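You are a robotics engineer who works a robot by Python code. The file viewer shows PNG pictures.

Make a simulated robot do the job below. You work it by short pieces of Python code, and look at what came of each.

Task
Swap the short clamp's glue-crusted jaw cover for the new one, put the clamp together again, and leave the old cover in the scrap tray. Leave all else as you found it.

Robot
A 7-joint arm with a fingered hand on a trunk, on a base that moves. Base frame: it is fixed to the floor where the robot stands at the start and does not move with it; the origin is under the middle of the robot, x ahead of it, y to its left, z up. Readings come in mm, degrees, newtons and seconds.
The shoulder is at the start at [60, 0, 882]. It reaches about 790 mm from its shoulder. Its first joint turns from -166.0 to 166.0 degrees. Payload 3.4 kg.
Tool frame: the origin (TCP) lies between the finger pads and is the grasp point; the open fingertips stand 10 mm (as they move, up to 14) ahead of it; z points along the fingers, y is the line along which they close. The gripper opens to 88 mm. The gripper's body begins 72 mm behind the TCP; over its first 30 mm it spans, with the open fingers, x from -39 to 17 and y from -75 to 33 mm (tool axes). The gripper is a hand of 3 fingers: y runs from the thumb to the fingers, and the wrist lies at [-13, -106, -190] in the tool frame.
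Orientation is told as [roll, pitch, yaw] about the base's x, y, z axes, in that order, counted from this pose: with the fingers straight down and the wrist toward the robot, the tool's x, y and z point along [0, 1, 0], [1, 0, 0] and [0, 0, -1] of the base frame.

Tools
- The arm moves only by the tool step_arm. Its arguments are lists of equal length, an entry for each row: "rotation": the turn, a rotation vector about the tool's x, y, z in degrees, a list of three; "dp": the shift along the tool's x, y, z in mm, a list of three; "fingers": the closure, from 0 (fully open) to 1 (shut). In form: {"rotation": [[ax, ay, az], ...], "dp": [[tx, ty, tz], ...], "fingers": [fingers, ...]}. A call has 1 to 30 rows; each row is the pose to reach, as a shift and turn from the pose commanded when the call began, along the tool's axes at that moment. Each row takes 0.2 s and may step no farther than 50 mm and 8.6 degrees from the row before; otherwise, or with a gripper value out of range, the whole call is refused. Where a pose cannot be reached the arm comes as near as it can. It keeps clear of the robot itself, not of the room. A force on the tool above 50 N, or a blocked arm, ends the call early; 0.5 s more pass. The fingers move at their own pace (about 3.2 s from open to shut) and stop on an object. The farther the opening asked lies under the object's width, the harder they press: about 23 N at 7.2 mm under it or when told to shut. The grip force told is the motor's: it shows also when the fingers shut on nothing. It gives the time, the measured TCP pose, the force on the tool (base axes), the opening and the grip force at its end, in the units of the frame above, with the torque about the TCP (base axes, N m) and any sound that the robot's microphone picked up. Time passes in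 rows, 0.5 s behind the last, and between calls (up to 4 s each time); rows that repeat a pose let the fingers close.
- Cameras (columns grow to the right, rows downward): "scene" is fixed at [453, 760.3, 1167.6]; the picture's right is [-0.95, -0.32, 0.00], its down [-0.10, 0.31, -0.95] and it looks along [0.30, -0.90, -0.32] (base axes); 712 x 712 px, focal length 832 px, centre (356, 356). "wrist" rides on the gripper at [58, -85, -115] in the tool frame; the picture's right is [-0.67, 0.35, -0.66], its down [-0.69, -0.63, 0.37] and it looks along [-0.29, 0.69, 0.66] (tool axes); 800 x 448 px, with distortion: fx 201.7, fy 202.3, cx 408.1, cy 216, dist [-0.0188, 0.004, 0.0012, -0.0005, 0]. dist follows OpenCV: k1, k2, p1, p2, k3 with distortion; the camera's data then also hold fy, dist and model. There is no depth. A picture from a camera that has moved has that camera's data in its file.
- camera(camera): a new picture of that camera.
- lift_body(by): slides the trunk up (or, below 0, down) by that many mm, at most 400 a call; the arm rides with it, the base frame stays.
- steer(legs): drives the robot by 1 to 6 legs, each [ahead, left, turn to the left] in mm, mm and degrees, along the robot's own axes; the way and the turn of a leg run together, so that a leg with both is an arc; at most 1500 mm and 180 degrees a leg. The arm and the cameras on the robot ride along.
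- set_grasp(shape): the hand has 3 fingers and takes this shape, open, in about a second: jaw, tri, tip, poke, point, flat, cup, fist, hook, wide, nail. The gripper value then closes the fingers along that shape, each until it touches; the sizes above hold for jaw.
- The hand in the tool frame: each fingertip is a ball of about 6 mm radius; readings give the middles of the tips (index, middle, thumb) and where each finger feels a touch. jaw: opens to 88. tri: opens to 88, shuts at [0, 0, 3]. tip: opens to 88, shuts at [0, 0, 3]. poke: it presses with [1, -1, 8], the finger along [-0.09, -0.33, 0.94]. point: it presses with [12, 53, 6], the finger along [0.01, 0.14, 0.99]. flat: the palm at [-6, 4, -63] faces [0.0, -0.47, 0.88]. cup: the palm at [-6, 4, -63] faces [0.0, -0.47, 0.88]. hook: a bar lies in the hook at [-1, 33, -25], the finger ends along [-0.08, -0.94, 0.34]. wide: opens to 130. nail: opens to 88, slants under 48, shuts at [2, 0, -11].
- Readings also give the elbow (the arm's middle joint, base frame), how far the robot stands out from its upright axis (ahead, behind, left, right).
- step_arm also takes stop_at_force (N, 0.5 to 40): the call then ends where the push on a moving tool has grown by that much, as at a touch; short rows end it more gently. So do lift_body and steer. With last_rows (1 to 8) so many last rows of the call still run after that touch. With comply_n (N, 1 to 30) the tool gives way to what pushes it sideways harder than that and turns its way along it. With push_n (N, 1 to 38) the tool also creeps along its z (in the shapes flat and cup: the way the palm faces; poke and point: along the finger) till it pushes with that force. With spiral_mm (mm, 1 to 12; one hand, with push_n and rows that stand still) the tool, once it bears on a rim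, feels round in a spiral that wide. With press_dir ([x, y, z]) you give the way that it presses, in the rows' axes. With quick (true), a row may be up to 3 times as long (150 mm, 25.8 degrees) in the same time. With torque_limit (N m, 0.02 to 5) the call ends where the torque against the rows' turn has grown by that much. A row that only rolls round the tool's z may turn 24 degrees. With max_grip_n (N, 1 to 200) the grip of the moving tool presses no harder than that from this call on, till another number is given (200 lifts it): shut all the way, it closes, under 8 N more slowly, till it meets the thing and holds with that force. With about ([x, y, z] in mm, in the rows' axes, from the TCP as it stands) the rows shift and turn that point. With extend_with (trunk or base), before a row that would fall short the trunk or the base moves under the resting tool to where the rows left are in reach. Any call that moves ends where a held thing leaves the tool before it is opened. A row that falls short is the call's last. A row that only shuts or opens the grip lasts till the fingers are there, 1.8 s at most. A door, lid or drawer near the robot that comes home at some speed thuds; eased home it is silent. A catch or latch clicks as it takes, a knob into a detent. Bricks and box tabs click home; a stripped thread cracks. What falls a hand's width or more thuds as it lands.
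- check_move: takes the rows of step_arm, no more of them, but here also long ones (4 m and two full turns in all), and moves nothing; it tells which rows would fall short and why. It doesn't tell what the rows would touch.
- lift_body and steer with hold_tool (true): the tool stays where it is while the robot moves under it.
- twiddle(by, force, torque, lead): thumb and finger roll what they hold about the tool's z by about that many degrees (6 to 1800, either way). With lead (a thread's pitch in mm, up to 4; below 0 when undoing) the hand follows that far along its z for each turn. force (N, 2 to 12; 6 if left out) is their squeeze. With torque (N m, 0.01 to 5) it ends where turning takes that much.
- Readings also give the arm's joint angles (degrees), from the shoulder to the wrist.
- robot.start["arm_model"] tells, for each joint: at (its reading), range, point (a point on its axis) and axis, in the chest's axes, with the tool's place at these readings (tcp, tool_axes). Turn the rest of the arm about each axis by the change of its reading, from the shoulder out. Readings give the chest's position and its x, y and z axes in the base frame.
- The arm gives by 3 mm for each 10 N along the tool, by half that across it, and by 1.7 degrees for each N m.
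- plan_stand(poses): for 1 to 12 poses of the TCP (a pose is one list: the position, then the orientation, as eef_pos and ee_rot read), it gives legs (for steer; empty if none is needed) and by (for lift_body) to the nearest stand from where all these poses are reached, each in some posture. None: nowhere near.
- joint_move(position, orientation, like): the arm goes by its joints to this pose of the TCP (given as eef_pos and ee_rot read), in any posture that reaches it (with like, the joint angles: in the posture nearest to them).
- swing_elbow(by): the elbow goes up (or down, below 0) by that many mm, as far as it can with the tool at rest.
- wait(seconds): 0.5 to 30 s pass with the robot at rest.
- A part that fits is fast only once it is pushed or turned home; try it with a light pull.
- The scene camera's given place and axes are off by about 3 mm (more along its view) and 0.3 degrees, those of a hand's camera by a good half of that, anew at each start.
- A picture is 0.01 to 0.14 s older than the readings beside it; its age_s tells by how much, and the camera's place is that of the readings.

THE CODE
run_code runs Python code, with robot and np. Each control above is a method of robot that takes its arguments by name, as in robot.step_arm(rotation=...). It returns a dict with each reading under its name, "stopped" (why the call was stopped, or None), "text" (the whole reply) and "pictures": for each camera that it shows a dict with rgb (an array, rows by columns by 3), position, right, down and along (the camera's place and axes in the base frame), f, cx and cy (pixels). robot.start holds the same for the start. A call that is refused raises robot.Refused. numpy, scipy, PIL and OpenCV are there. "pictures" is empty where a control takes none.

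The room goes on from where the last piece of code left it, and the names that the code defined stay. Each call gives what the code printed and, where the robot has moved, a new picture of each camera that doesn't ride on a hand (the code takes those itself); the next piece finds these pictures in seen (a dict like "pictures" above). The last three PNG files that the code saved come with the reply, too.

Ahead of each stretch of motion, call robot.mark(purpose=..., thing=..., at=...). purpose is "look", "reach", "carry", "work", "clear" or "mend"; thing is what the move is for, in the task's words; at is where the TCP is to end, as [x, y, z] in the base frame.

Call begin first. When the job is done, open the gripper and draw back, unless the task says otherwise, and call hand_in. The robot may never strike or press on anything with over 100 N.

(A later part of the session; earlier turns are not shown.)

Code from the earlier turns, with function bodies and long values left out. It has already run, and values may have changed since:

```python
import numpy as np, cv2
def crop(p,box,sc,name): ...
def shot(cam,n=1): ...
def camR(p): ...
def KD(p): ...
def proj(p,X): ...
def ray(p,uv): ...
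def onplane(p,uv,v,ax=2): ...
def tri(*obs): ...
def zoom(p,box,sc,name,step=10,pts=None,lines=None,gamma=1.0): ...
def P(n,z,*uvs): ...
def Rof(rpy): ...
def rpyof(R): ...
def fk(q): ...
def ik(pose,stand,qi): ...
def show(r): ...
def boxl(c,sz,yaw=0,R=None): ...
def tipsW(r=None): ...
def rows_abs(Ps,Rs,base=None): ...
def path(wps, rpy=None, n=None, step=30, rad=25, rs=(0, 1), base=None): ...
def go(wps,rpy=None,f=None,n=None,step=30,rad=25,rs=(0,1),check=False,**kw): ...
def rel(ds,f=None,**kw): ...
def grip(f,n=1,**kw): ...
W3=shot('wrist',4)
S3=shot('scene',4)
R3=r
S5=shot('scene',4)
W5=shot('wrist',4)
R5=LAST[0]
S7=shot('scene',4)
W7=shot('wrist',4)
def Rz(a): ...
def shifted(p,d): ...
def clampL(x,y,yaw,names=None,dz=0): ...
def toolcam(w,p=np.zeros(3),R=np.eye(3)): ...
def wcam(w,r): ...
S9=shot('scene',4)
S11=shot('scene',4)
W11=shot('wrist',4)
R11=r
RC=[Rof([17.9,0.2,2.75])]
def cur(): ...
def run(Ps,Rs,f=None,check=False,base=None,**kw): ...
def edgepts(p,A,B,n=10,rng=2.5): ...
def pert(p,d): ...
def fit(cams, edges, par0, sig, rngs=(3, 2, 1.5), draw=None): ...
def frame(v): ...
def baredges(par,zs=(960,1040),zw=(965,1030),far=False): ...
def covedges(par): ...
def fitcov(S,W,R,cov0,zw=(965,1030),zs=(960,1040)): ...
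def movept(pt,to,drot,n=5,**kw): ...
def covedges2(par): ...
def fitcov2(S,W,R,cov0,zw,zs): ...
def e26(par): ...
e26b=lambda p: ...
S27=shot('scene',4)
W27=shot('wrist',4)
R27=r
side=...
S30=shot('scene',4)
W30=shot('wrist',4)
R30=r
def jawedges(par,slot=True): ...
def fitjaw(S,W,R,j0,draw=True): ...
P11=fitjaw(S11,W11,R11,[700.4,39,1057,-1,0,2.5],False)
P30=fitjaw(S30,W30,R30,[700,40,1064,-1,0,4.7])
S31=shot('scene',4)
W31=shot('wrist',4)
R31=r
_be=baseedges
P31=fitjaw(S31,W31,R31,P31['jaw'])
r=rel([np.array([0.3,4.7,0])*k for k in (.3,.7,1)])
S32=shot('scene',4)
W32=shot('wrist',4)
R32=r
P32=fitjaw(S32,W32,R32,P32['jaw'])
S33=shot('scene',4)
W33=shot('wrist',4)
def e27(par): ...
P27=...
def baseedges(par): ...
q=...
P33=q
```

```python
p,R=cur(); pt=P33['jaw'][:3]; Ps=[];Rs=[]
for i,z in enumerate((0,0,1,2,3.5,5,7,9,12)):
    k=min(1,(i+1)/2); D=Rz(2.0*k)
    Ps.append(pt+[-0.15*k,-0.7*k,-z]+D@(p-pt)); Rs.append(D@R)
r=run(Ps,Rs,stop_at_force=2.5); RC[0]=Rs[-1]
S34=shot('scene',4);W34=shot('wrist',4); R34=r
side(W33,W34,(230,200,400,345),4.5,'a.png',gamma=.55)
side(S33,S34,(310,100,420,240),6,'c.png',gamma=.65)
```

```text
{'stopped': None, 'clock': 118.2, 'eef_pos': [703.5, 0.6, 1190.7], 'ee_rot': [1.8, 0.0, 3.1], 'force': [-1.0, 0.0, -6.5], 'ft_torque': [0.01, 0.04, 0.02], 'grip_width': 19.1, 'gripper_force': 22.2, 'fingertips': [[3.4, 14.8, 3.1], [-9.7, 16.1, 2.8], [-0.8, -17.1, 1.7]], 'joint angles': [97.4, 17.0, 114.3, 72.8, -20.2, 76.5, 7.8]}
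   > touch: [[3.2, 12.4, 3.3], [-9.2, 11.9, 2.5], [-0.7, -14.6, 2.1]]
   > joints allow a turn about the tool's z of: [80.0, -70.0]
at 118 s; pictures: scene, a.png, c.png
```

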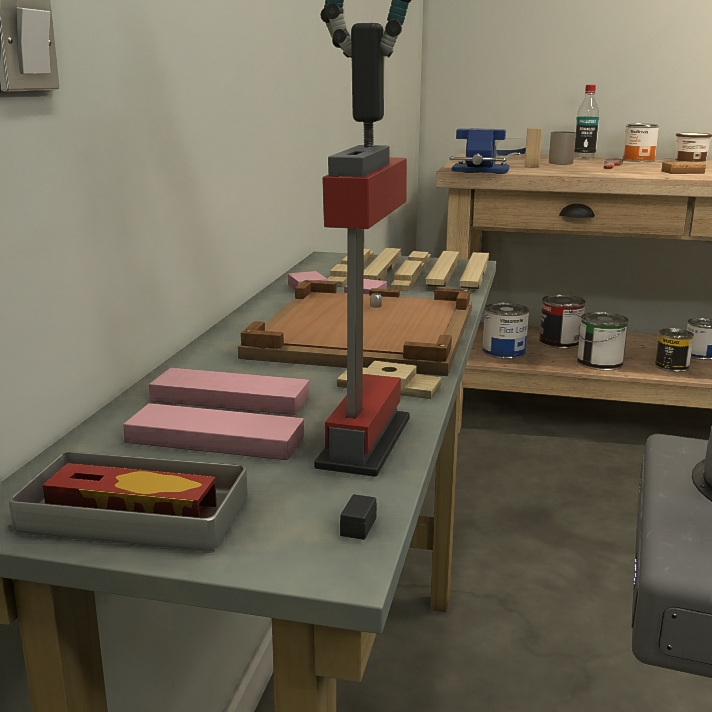

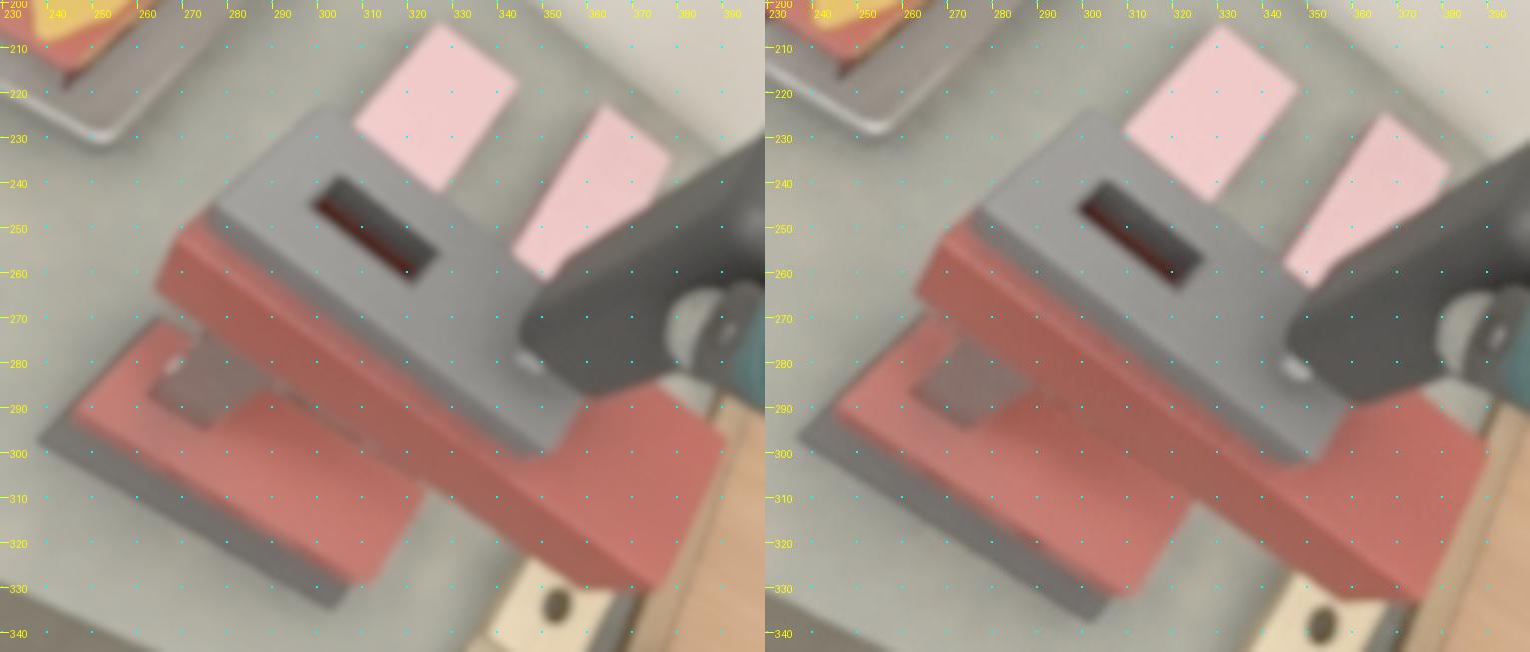

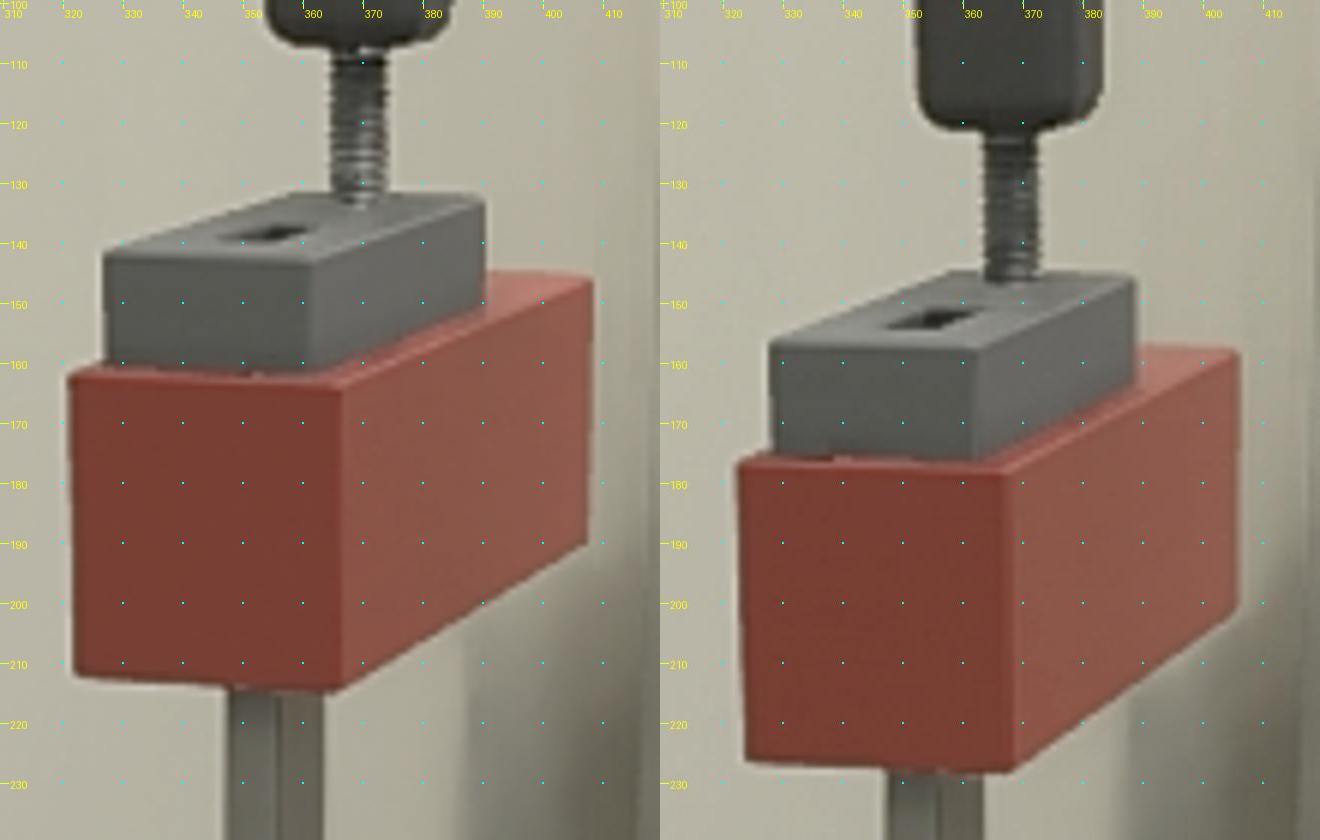

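```python
q=fitjaw(S34,W34,R34,[700.2,41.2,1038.3,-2,0.5,1.7],False)
zs=[6,14,24,40,60,80,100,120,140,160,175,184,188,191,194,197,200]
ds=[[-0.5*min(1,z/24),-4.3*min(1,z/24),-z] for z in zs]
r=rel(ds,stop_at_force=5.5)
S35=shot('scene',4);W35=shot('wrist',4); R35=r
side(S9,S35,(300,180,430,490),3.6,'c.png',gamma=.65,step=20)
```

```text
edge res [-0.01 -0.1   0.18  0.14 -0.12  0.11  0.05 -0.09  0.03 -0.05 -0.    0.2  -0.02 -0.1   0.    0.01  0.01 -0.09 -0.09 -0.03  0.    0.01 -0.    0.04
  0.16  0.15  0.04 -0.05  0.08]
{'jaw': array([ 699.73,   41.05, 1038.41,   -1.79,    0.71,    1.91]), 'jdim': array([  20.81,   29.75, -109.98,   44.03,   15.92,   27.42,  -60.71,   61.01,    5.1 ,   14.16]), 'bar': array([700.12,  41.54,   2.87]), 'co': array([  0.84,   0.35, 849.1 ,   0.09]), 'w': array([ 0.57, -0.08,  0.72, -0.02, -0.06,  0.05])}
slot-bar [-0.39 -0.49]
{'stopped': "stopped in row 16: the force on the tool changed by as much as was asked; the commanded pose now lies on the row's line, as far along as the tool got", 'clock': 126.9, 'eef_pos': [701.4, -5.5, 1000.0], 'ee_rot': [1.8, -0.1, 3.1], 'force': [1.2, -0.5, -3.8], 'ft_torque': [0.02, -0.01, -0.01], 'grip_width': 18.3, 'gripper_force': 22.2, 'fingertips': [[6.0, 14.9, 2.9], [-9.7, 16.1, 2.8], [-0.8, -17.1, 1.7]], 'joint angles': [112.2, 27.4, 121.8, 115.9, -33.3, 44.0, 19.1]}
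   > touch: [[6.6, 12.1, 2.8], [-9.7, 12.1, 2.9], [1.0, -15.1, 1.8]]
   > joints allow a turn about the tool's z of: [140.0, -130.0]
   > stopped in row 16: the force on the tool changed by as much as was asked; the commanded pose now lies on the row's line, as far along as the tool got
at 127 s; pictures: scene, c.png
```

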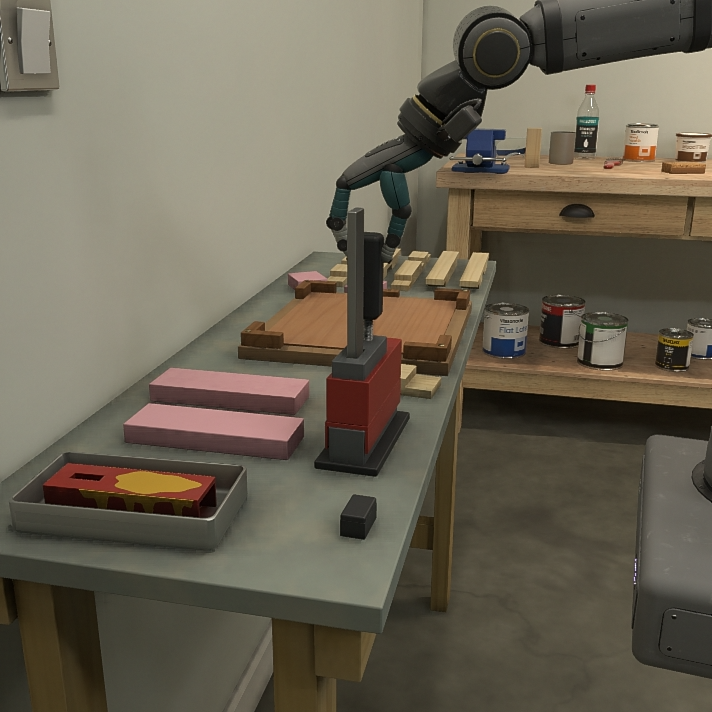

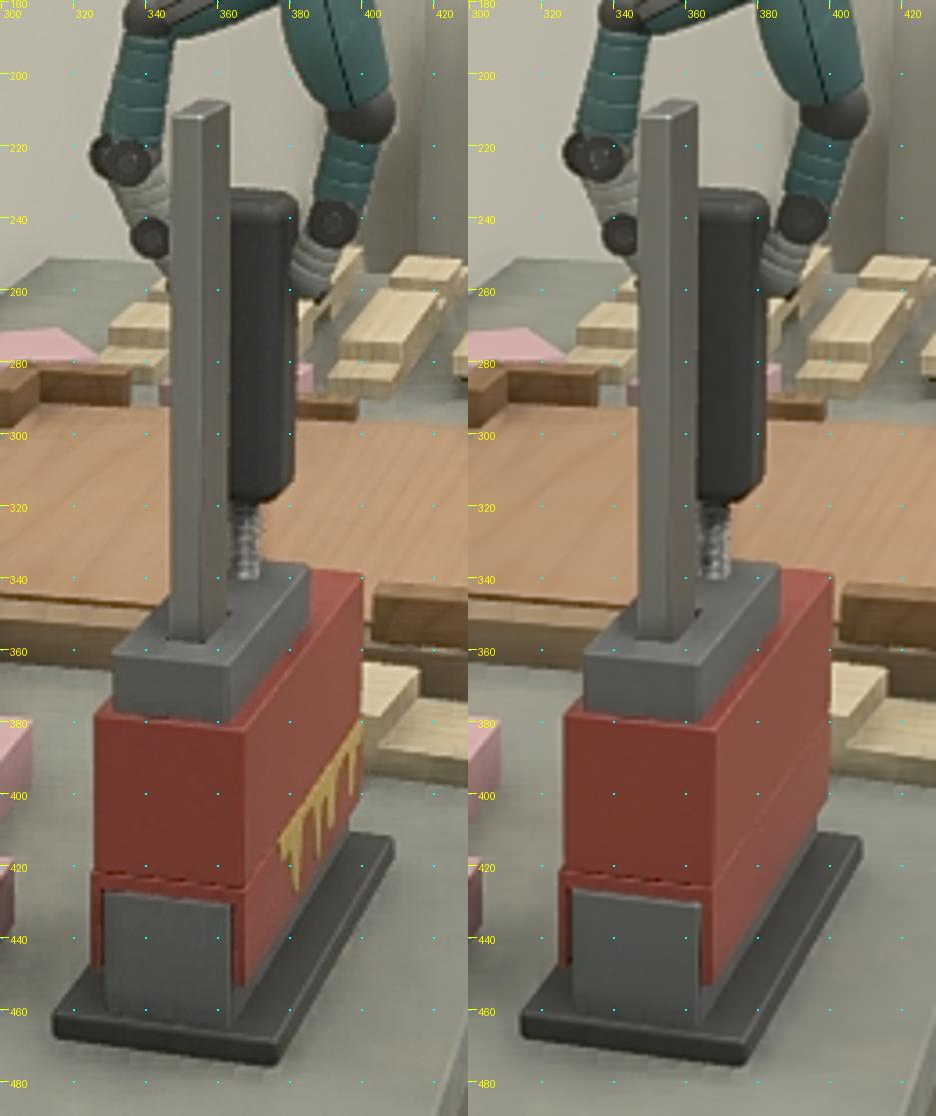

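```python
robot.mark(purpose='clear',thing="short clamp's sliding jaw",at=[702,-6,1070])
r=grip(0.53,1)
RC[0]=Rof([1.8,0,3.1])
robot.mark(purpose='reach',thing="short clamp's end cap",at=[654,163.5,813])
Ps,Rs=path([[702,-8,1076],[694,110,1072],[654,163.5,900],[654,163.5,817]],[0,0.2,3],step=35,rad=40)
ro,dp=rows_abs(Ps,Rs); t=robot.check_move(rotation=ro,dp=dp,fingers=[0.53]*len(dp))['text']; print(t)
if t.startswith('every'):
    r=run(Ps,Rs)
    S36=shot('scene',4);W36=shot('wrist',4); R36=r
    side(W7,W36,(340,200,450,310),6,'a.png',gamma=.55)
    side(S7,S36,(300,450,410,550),6,'c.png',gamma=.65)
```

```text
{'stopped': None, 'clock': 128.4, 'eef_pos': [701.8, -4.8, 1000.8], 'ee_rot': [1.8, -0.3, 3.1], 'force': [-0.3, -0.8, -0.3], 'ft_torque': [0.0, 0.03, 0.01], 'grip_width': 40.2, 'gripper_force': 0.0, 'fingertips': [[4.5, 26.6, 3.1], [-9.7, 25.3, 4.2], [0.6, -28.1, 2.9]], 'joint angles': [112.2, 27.5, 121.8, 116.0, -33.3, 44.0, 19.1]}
   > mean force: [0.46, -0.36, -0.94]
   > joints allow a turn about the tool's z of: [140.0, -130.0]
every row is in reach
fingertips at the last pose, as now bent (base frame): [[682.0, 170.0, 814.0], [682.0, 155.0, 813.0], [628.0, 162.0, 814.0]]
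{'stopped': None, 'clock': 133.2, 'eef_pos': [654.6, 164.2, 817.5], 'ee_rot': [0.1, 0.1, 3.1], 'force': [0.4, -0.7, -0.3], 'ft_torque': [0.0, -0.01, 0.02], 'grip_width': 40.7, 'gripper_force': 0.0, 'fingertips': [[4.5, 26.6, 3.1], [-9.7, 25.3, 4.2], [0.6, -28.1, 2.9]], 'joint angles': [92.7, -10.7, 121.9, 135.3, -52.2, 9.8, 78.6]}
   > joints allow a turn about the tool's z of: [180.0, -10.0]
at 133 s; pictures: scene, a.png, c.png
```

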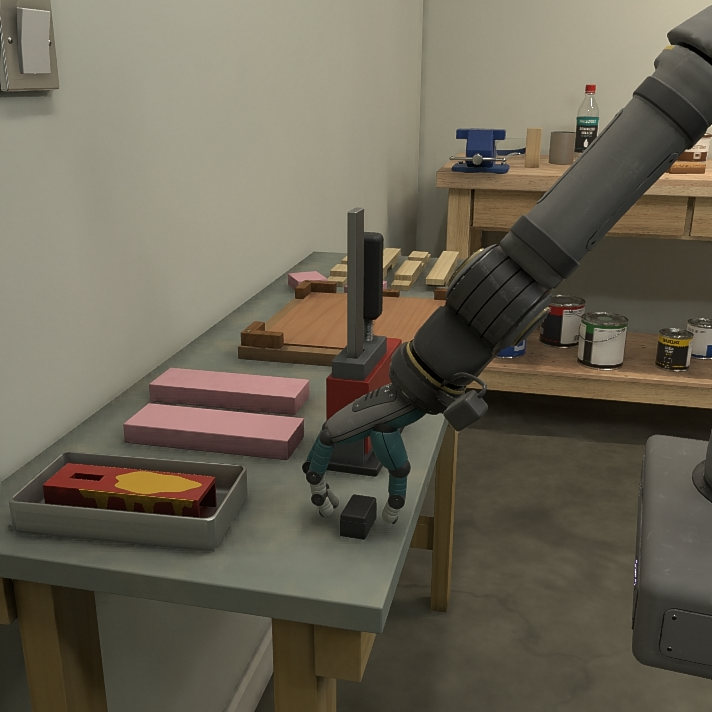

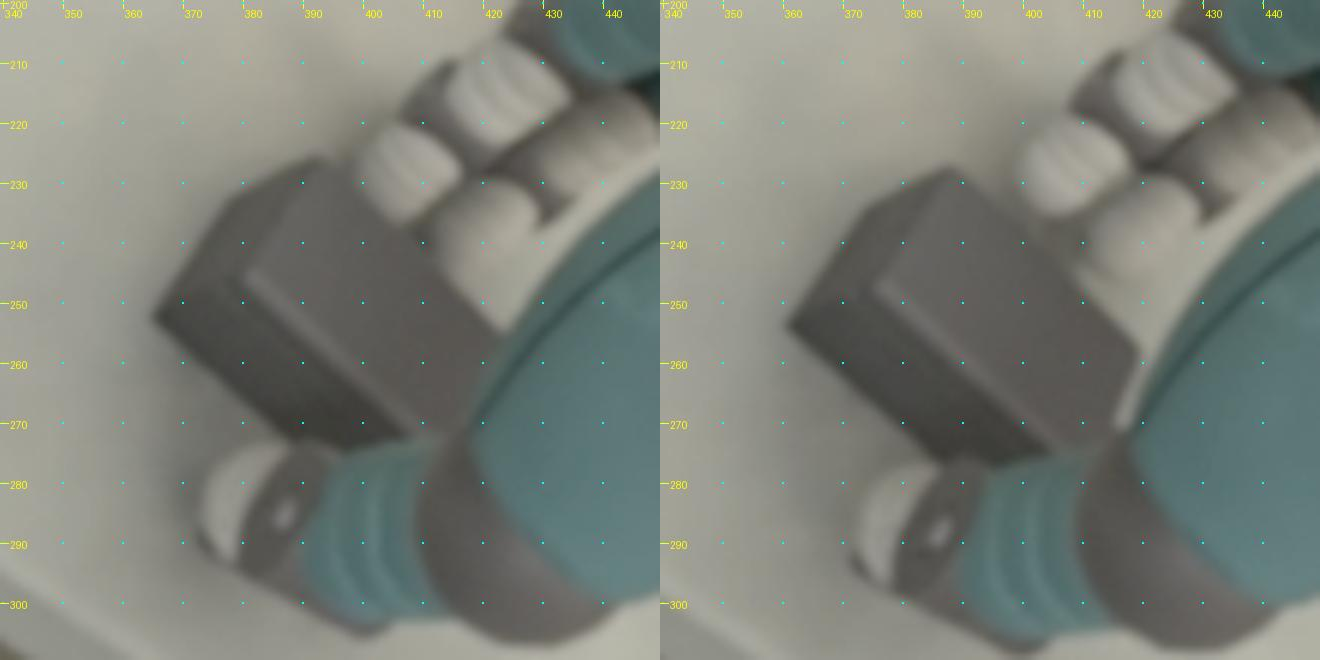

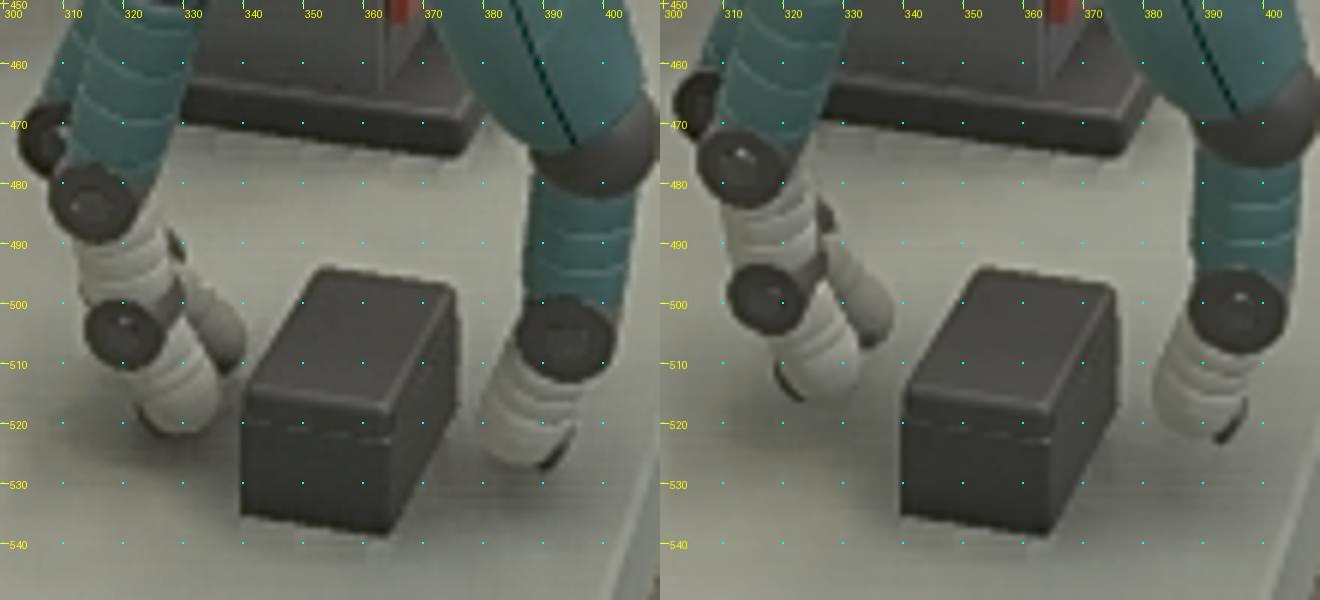

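```python
r=rel([[0,0.5,-4]]*2,[0.62,1.0],max_grip_n=22)
W37=shot('wrist',3); R37=r; S37=shot('scene',3)
if 11<r['grip_width']<21:
    robot.mark(purpose='carry',thing="short clamp's end cap",at=[700.5,41,1072])
    Ps,Rs=path([[656,162,900],[690,110,1085],[700.5,44,1085],[700.5,41.5,1073]],[0,0,2.9],step=33,rad=30)
    ro,dp=rows_abs(Ps,Rs); t=robot.check_move(rotation=ro,dp=dp,fingers=[1]*len(dp))['text']; print(t)
    if t.startswith('every'): r=run(Ps,Rs)
S38=shot('scene',4);W38=shot('wrist',4); R38=r
side(W5,W38,(320,200,440,310),6,'a.png',gamma=.55)
side(S5,S38,(310,150,410,240),7,'c.png',gamma=.65)
```

```text
{'stopped': None, 'clock': 135.1, 'eef_pos': [655.4, 165.1, 813.7], 'ee_rot': [0.1, 0.0, 2.9], 'force': [1.8, -0.1, 0.0], 'ft_torque': [-0.02, 0.01, 0.03], 'grip_width': 15.1, 'gripper_force': 21.5, 'fingertips': [[5.6, 13.1, 3.4], [-8.7, 14.1, 4.1], [-0.3, -16.1, 2.1]], 'joint angles': [92.5, -12.0, 121.7, 135.4, -52.1, 8.8, 79.3]}
   > touch: [[6.7, 10.0, 3.0], [-8.8, 9.8, 4.2], [1.1, -11.4, 1.6]]
   > joints allow a turn about the tool's z of: [180.0, -10.0]
every row is in reach
fingertips at the last pose, as now bent (base frame): [[713.0, 47.0, 1070.0], [715.0, 32.0, 1069.0], [685.0, 40.0, 1070.0]]
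{'stopped': None, 'clock': 138.4, 'eef_pos': [699.4, 42.1, 1073.6], 'ee_rot': [-0.2, 0.0, 3.0], 'force': [-0.1, -0.1, 0.0], 'ft_torque': [0.01, 0.03, 0.02], 'grip_width': 15.2, 'gripper_force': 22.4, 'fingertips': [[5.6, 13.1, 3.4], [-9.9, 13.0, 2.8], [-0.3, -16.1, 2.1]], 'joint angles': [94.2, 32.6, 124.3, 103.4, -45.5, 63.7, 32.3]}
   > touch: [[5.6, 9.5, 2.9], [-9.5, 10.0, 2.9], [-0.1, -11.7, 2.2]]
   > joints allow a turn about the tool's z of: [110.0, -110.0]
at 138 s; pictures: scene, a.png, c.png
```

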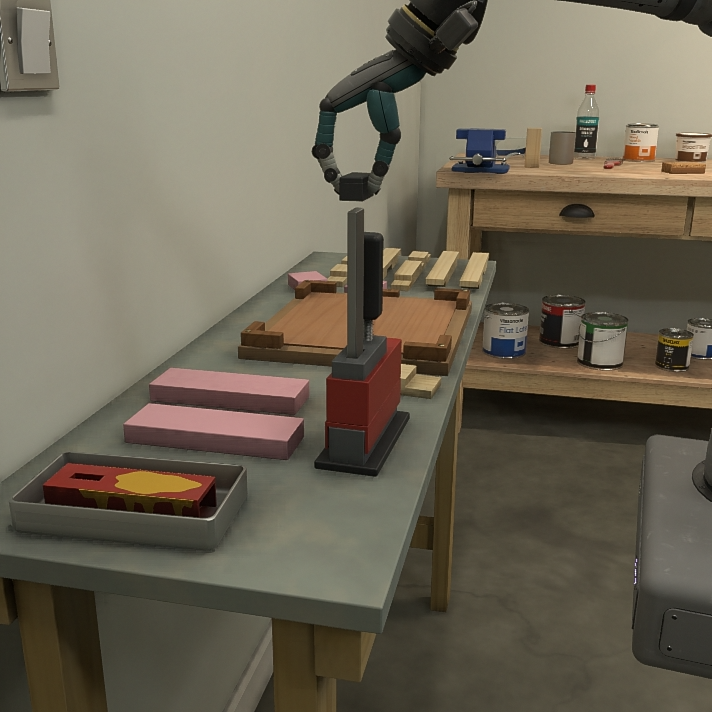

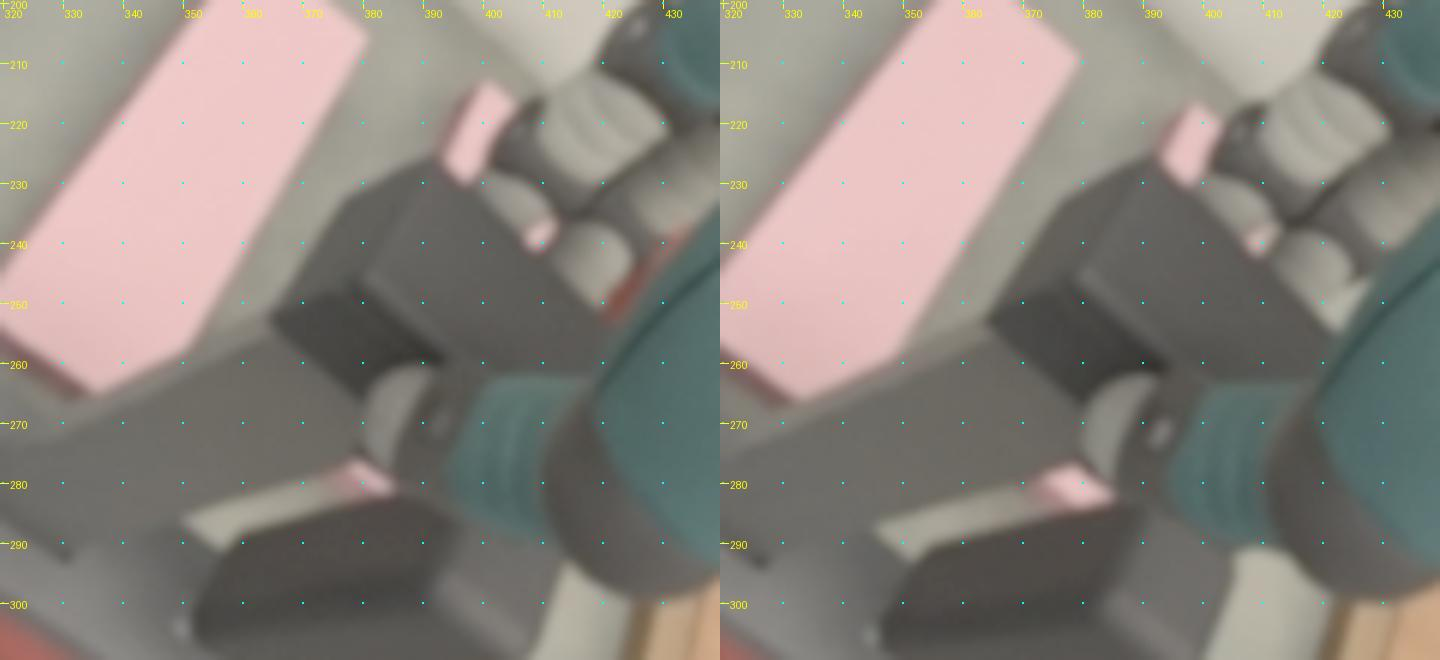

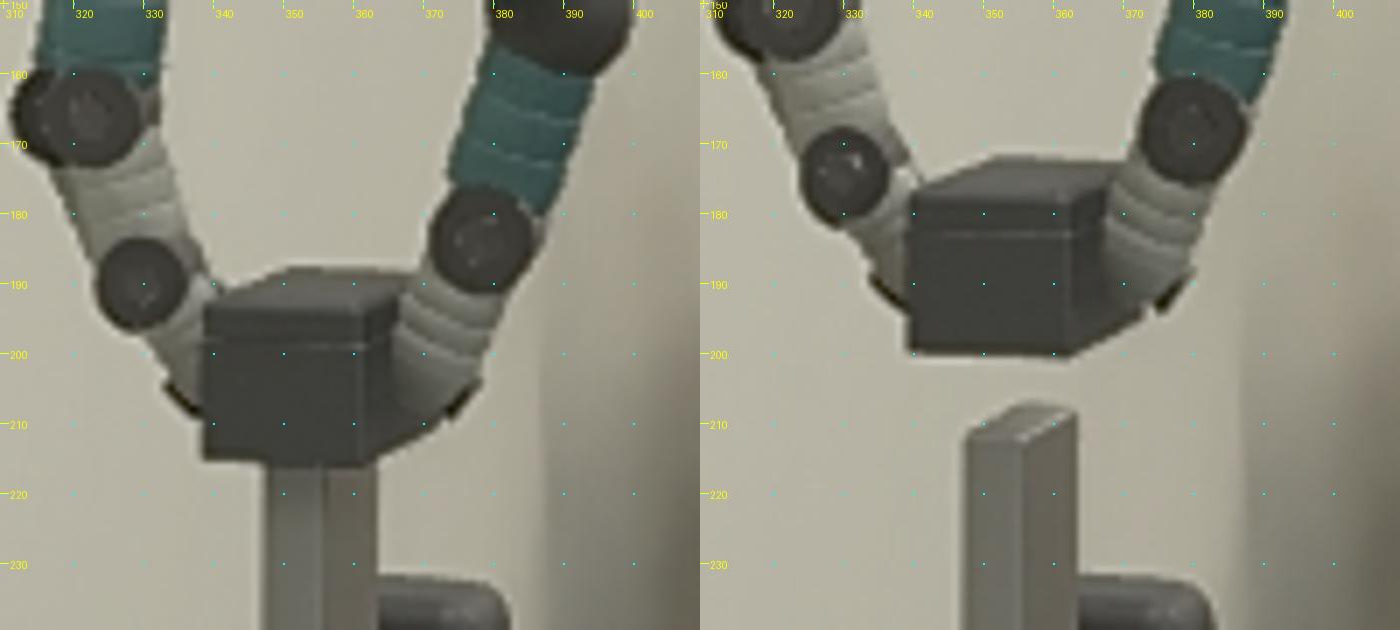

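```python
def capedges(par,zw):
    c=frame(par['cap']); a,e,H=par['cd']; b=frame(np.r_[par['bar'][:2],0,0,0,par['bar'][2]])
    return [('s',c(a,e,1),c(a,e,H-2)),('s',c(a-2,e,0),c(-a+2,e,0)),('s',c(-a,e-3,0),c(-a,-e+6,0)),('s',c(a-3,-e+.5,H),c(-a+5,-e+.5,H)),('s',c(a-.3,e-8,H),c(a-.3,-e+4,H)),
            ('w',c(-a+2,e,0),c(a-2,e,0)),('w',c(a,e,2),c(a,e,H-3)),('w',c(-a,e-2,0),c(-a,6,0)),('w',c(a-.3,e-3,H-.3),c(a-.3,-e+5,H-.3)),('w',c(-a,e,2),c(-a,e,H-6)),
            ('s',b(4.3,13,1020),b(4.3,13,1034)),('s',b(-4.3,-13,1025),b(-4.3,-13,1032)),
            ('w',b(4.4,13.1,zw[0]),b(4.4,13.1,zw[1])),('w',b(-4.4,-13.1,zw[0]),b(-4.4,-13.1,zw[1]+10))]
def fitcap(S,W,R,c0,b0,zw,draw=False):
    par=fit(dict(s=shifted(S,[1.7,.6,0]),w=wcam(W,R)),lambda p:capedges(p,zw),dict(cap=c0,cd=[10.2,18.5,20],bar=b0,w=np.zeros(6)),
      dict(cap=[5,5,5,1.5,1.5,2],cd=[.2,.3,.3],bar=[2,.5,.2],w=[1.5,1.5,1.5,.15,.15,.2]),rngs=(2.5,2,1.5,1.2),
      draw=dict(s=((310,150,410,240),9,'c.png'),w=((320,200,440,310),8,'a.png')) if draw else None)
    print(par); print('cap-bar',par['cap'][:2]-par['bar'][:2]); return par
q=fitcap(S3,W3,R3,[698.7,40.6,1036,0,0,1.4],[698.7,40.6,1.4],(985,1005))
q=fitcap(S5,W5,R5,[700.2,41.2,1046,0,0,2],[700.2,41.2,2.9],(985,1008))
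P38=fitcap(S38,W38,R38,[699.5,41.5,1060,0,0,3],[700.2,41.2,2.9],(992,1018),True)
```

```text
edge res [ 0.09 -0.    0.05  0.05  0.01  0.01  0.01 -0.09  0.11  0.   -0.15  0.2  -0.16  0.09]
{'cap': array([ 698.45,   40.41, 1035.77,   -0.7 ,    0.03,    1.1 ]), 'cd': array([10.66, 18.54, 20.29]), 'bar': array([698.6 ,  40.61,   1.5 ]), 'w': array([ 0.45, -0.19,  1.3 , -0.02, -0.  , -0.03])}
cap-bar [-0.15 -0.19]
edge res [ 0.   -0.04  0.06  0.07 -0.11  0.1  -0.   -0.09  0.07  0.   -0.   -0.   -0.12  0.1 ]
{'cap': array([ 699.43,   41.78, 1045.96,    0.22,   -0.14,    1.98]), 'cd': array([10.74, 18.55, 20.31]), 'bar': array([700.12,  41.2 ,   2.93]), 'w': array([ 0.32,  0.01, -0.2 , -0.  ,  0.01, -0.04])}
cap-bar [-0.69  0.58]
edge res [ 0.11 -0.01  0.06  0.04 -0.09  0.05  0.01 -0.09  0.15  0.   -0.   -0.   -0.26  0.2 ]
{'cap': array([ 698.14,   43.17, 1060.26,   -0.48,    0.2 ,    2.18]), 'cd': array([10.78, 18.55, 20.25]), 'bar': array([700.13,  41.17,   2.93]), 'w': array([ 0.4 ,  0.2 ,  0.28,  0.01,  0.01, -0.03])}
cap-bar [-1.98  2.  ]
at 138 s; pictures: c.png, a.png
```

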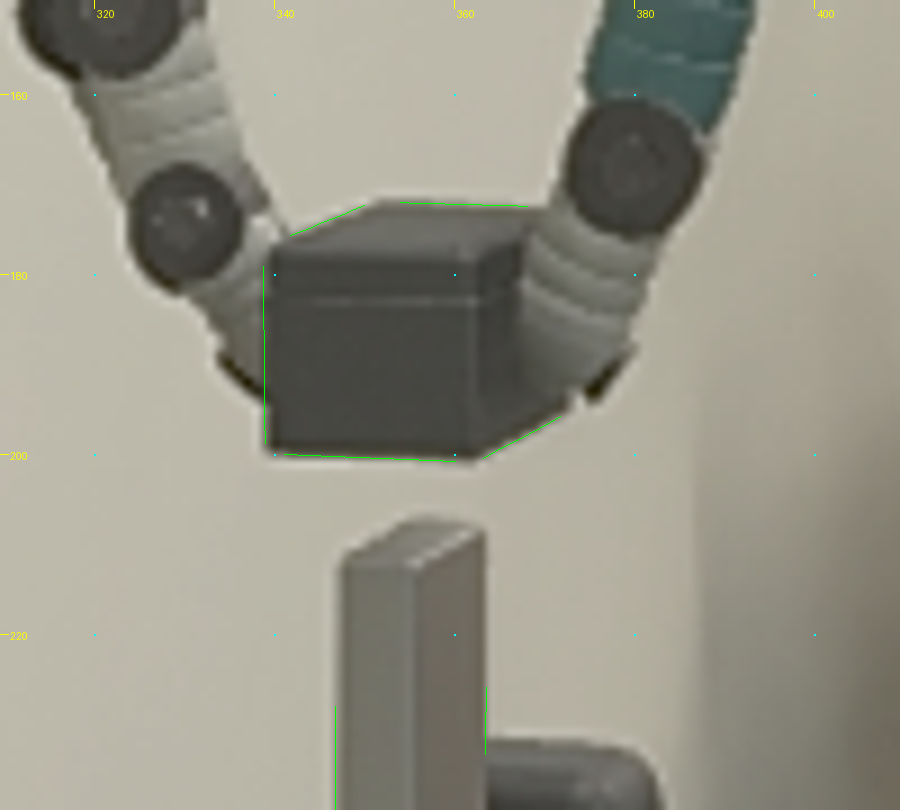

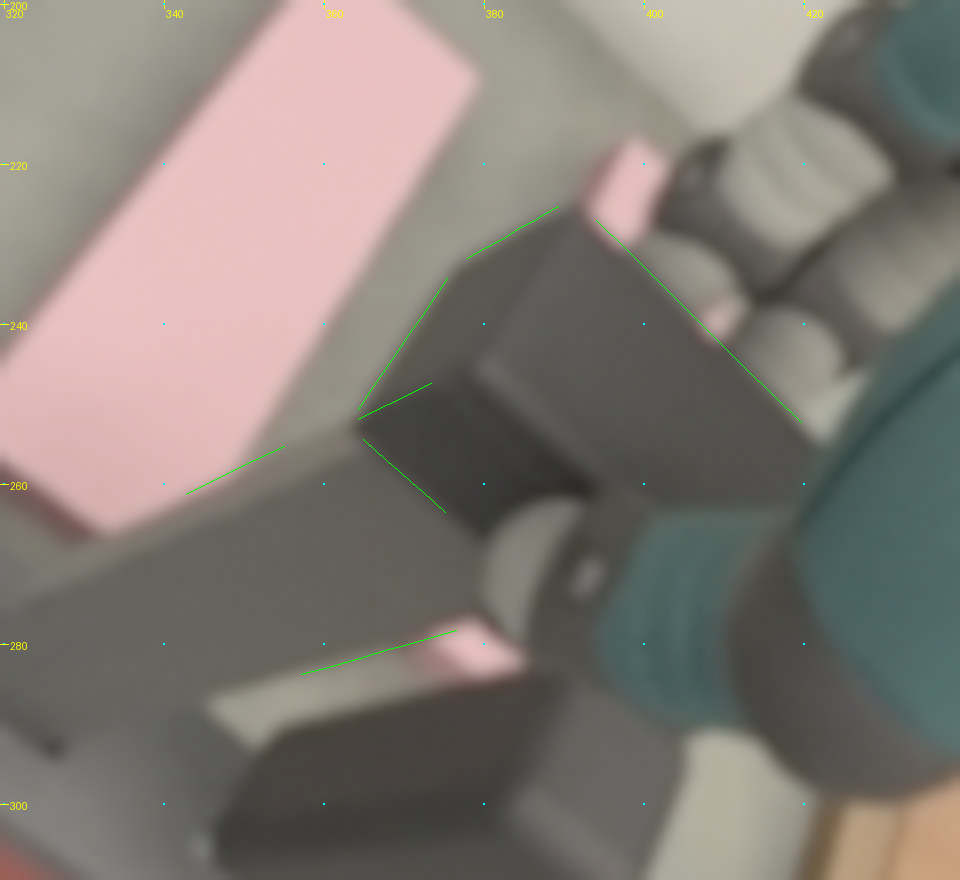

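```python
robot.mark(purpose='work',thing="short clamp's end cap",at=[701,40,1049])
p,R=cur(); pt=P38['cap'][:3]; Ps=[];Rs=[]
for i,z in enumerate((3,6,8,10,12,14,17,20,22,24)):
    k=min(1,(i+1)/2); D=Rz(0.5*k)
    Ps.append(pt+[1.8*k,-2.1*k,-z]+D@(p-pt)); Rs.append(D@R)
r=run(Ps,Rs,stop_at_force=4); RC[0]=Rs[-1]
S39=shot('scene',4);W39=shot('wrist',4); R39=r
P39=fitcap(S39,W39,R39,[700.1,41.2,r['eef_pos'][2]-13.3,0,0,2.7],[700.2,41.2,2.9],(985,1005))
side(S3,S39,(310,170,410,260),7,'c.png',gamma=.65)
```

```text
{'stopped': "stopped in row 8: the force on the tool changed by as much as was asked; the commanded pose now lies on the row's line, as far along as the tool got", 'clock': 140.5, 'eef_pos': [703.3, 38.9, 1059.7], 'ee_rot': [-0.2, 0.0, 3.5], 'force': [-1.5, 0.2, 0.9], 'ft_torque': [0.05, 0.03, 0.03], 'grip_width': 14.9, 'gripper_force': 22.0, 'fingertips': [[5.6, 13.1, 3.4], [-9.9, 13.0, 2.8], [1.8, -15.8, 2.5]], 'joint angles': [94.1, 33.2, 122.9, 105.3, -46.2, 61.5, 32.1]}
   > touch: [[5.7, 10.4, 2.2], [-8.9, 10.7, 3.1], [0.8, -11.4, 2.1]]
   > joints allow a turn about the tool's z of: [120.0, -120.0]
   > stopped in row 8: the force on the tool changed by as much as was asked; the commanded pose now lies on the row's line, as far along as the tool got
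edge res [ 0.06  0.    0.02  0.1   0.    0.07 -0.04 -0.07  0.13  0.   -0.    0.   -0.22  0.23]
{'cap': array([ 700.45,   40.6 , 1047.75,    0.13,    0.14,    1.41]), 'cd': array([10.71, 18.55, 20.33]), 'bar': array([700.13,  41.15,   2.93]), 'w': array([-0.67,  0.28,  1.17, -0.02,  0.04, -0.05])}
cap-bar [ 0.33 -0.55]
at 140 s; pictures: scene, c.png
```

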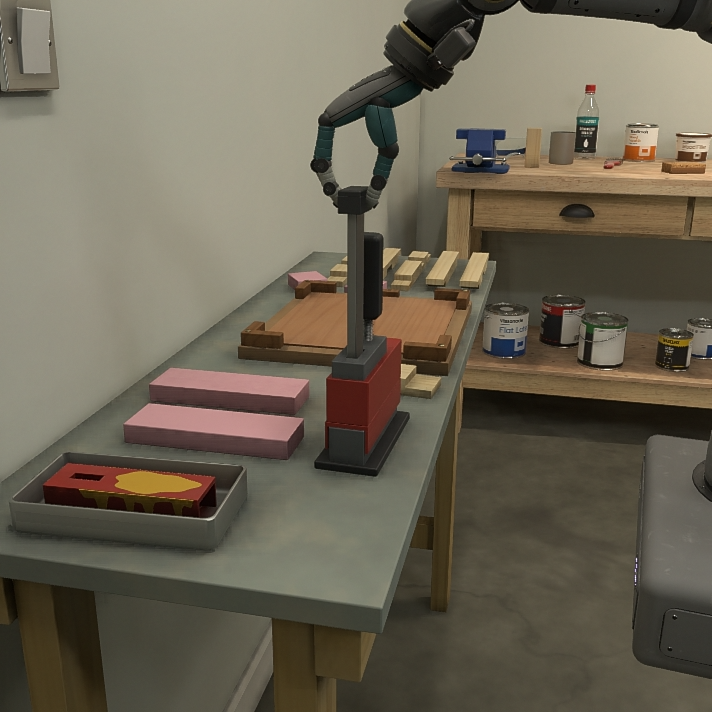

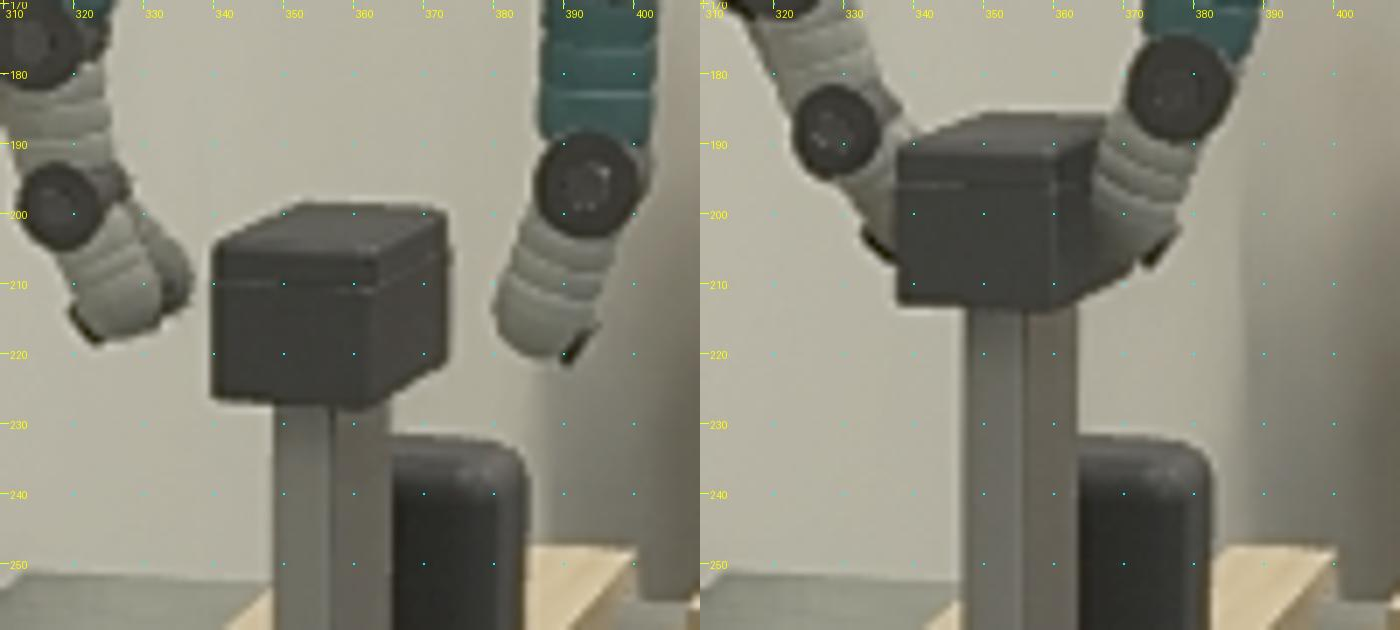

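```python
p,R=cur(); pt=P39['cap'][:3]; Ps=[];Rs=[]
for i,z in enumerate((-0.5,-0.5,0.5,2,4,6,8,10,11.5)):
    k=min(1,(i+1)/2); D=Rz(1.2*k)
    Ps.append(pt+[-0.8*k,0.6*k,-z]+D@(p-pt)); Rs.append(D@R)
r=run(Ps,Rs,stop_at_force=5); RC[0]=Rs[-1]
S40=shot('scene',4);W40=shot('wrist',4); R40=r
P40=fitcap(S40,W40,R40,[700.1,41.2,r['eef_pos'][2]-12.8,0,0,2.7],[700.2,41.2,2.9],(985,1005))
side(S3,S40,(310,170,410,260),7,'c.png',gamma=.65)
```

```text
{'stopped': None, 'clock': 142.8, 'eef_pos': [701.8, 38.2, 1050.2], 'ee_rot': [-0.2, -0.1, 4.5], 'force': [-0.1, 1.5, 1.9], 'ft_torque': [-0.01, 0.01, 0.0], 'grip_width': 14.9, 'gripper_force': 22.6, 'fingertips': [[5.6, 13.1, 3.4], [-9.9, 13.0, 2.8], [2.3, -14.7, 1.7]], 'joint angles': [94.6, 34.1, 122.7, 107.6, -47.0, 59.7, 32.1]}
   > touch: [[6.2, 10.1, 2.9], [-8.3, 10.5, 2.8], [1.2, -11.8, 3.1]]
   > joints allow a turn about the tool's z of: [120.0, -120.0]
edge res [ 0.16 -0.09  0.08  0.09 -0.11  0.04  0.   -0.09  0.1   0.    0.05 -0.1  -0.29  0.2 ]
{'cap': array([ 700.14,   40.85, 1036.67,   -0.21,   -0.04,    2.27]), 'cd': array([10.75, 18.55, 20.43]), 'bar': array([700.12,  41.11,   2.9 ]), 'w': array([-0.04,  1.19,  0.05,  0.02,  0.02, -0.  ])}
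cap-bar [ 0.02 -0.26]
at 143 s; pictures: scene, c.png
```

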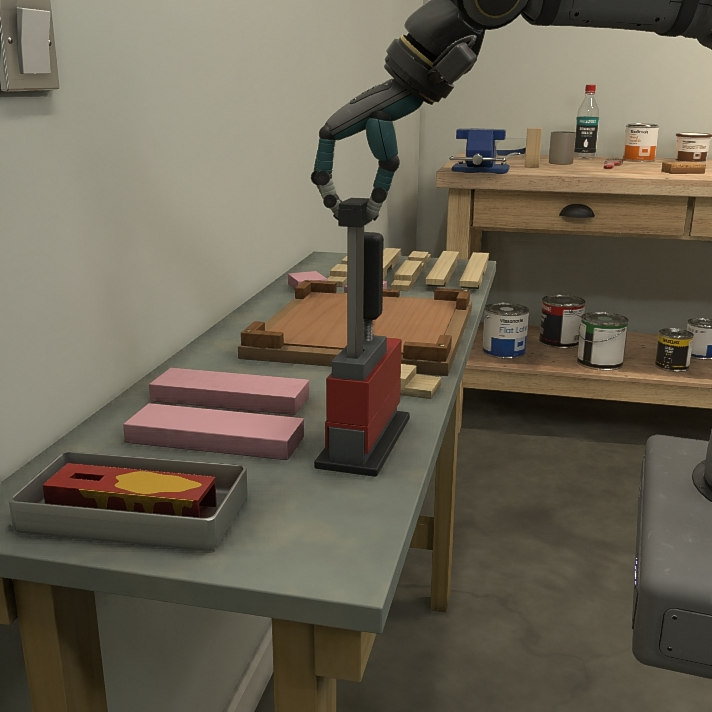

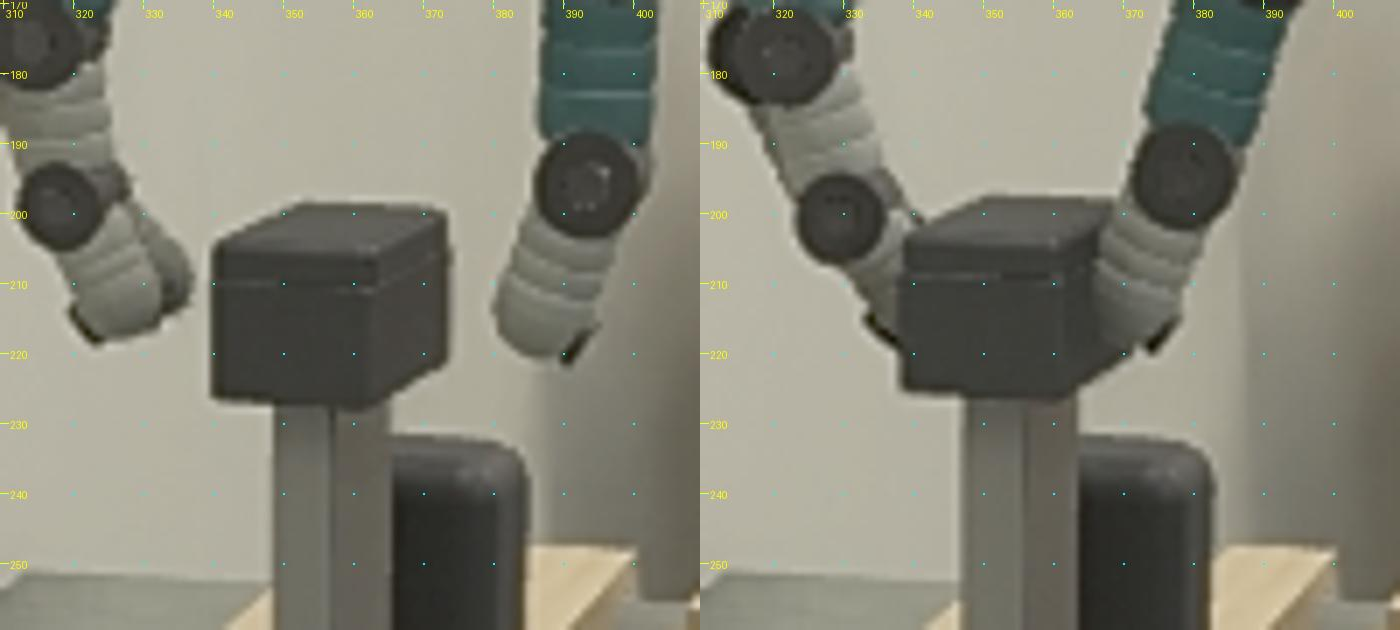

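```python
r=rel([[0,0.2,-z] for z in (1,2,3,4,5,6,7)],stop_at_force=16)
S41=shot('scene',4);W41=shot('wrist',4); R41=r
P41=fitcap(S41,W41,R41,[700.1,41,1035.8,0,0,2.5],[700.2,41.2,2.9],(985,1005))
side(S3,S41,(310,170,410,260),7,'c.png',gamma=.65)
```

```text
{'stopped': None, 'clock': 144.3, 'eef_pos': [700.9, 39.4, 1048.3], 'ee_rot': [-0.2, -0.3, 4.5], 'force': [-1.4, 0.2, 13.5], 'ft_torque': [0.02, 0.03, 0.01], 'grip_width': 15.4, 'gripper_force': 22.2, 'fingertips': [[5.6, 13.1, 3.4], [-9.9, 13.0, 2.8], [0.9, -16.6, 2.2]], 'joint angles': [94.6, 34.1, 122.5, 108.1, -47.2, 59.0, 32.4]}
   > touch: [[5.9, 9.9, 3.0], [-9.1, 9.8, 2.8], [0.6, -12.3, 2.2]]
   > joints allow a turn about the tool's z of: [120.0, -120.0]
   > heard: snap
edge res [ 0.2  -0.04  0.05  0.1  -0.1   0.06 -0.01 -0.12  0.14  0.    0.    0.   -0.25  0.19]
{'cap': array([ 699.88,   41.37, 1035.69,   -0.52,   -0.34,    1.96]), 'cd': array([10.76, 18.59, 20.3 ]), 'bar': array([700.06,  41.15,   2.91]), 'w': array([ 0.67,  0.78,  0.02,  0.01,  0.  , -0.01])}
cap-bar [-0.18  0.22]
at 144 s; pictures: scene, c.png
```

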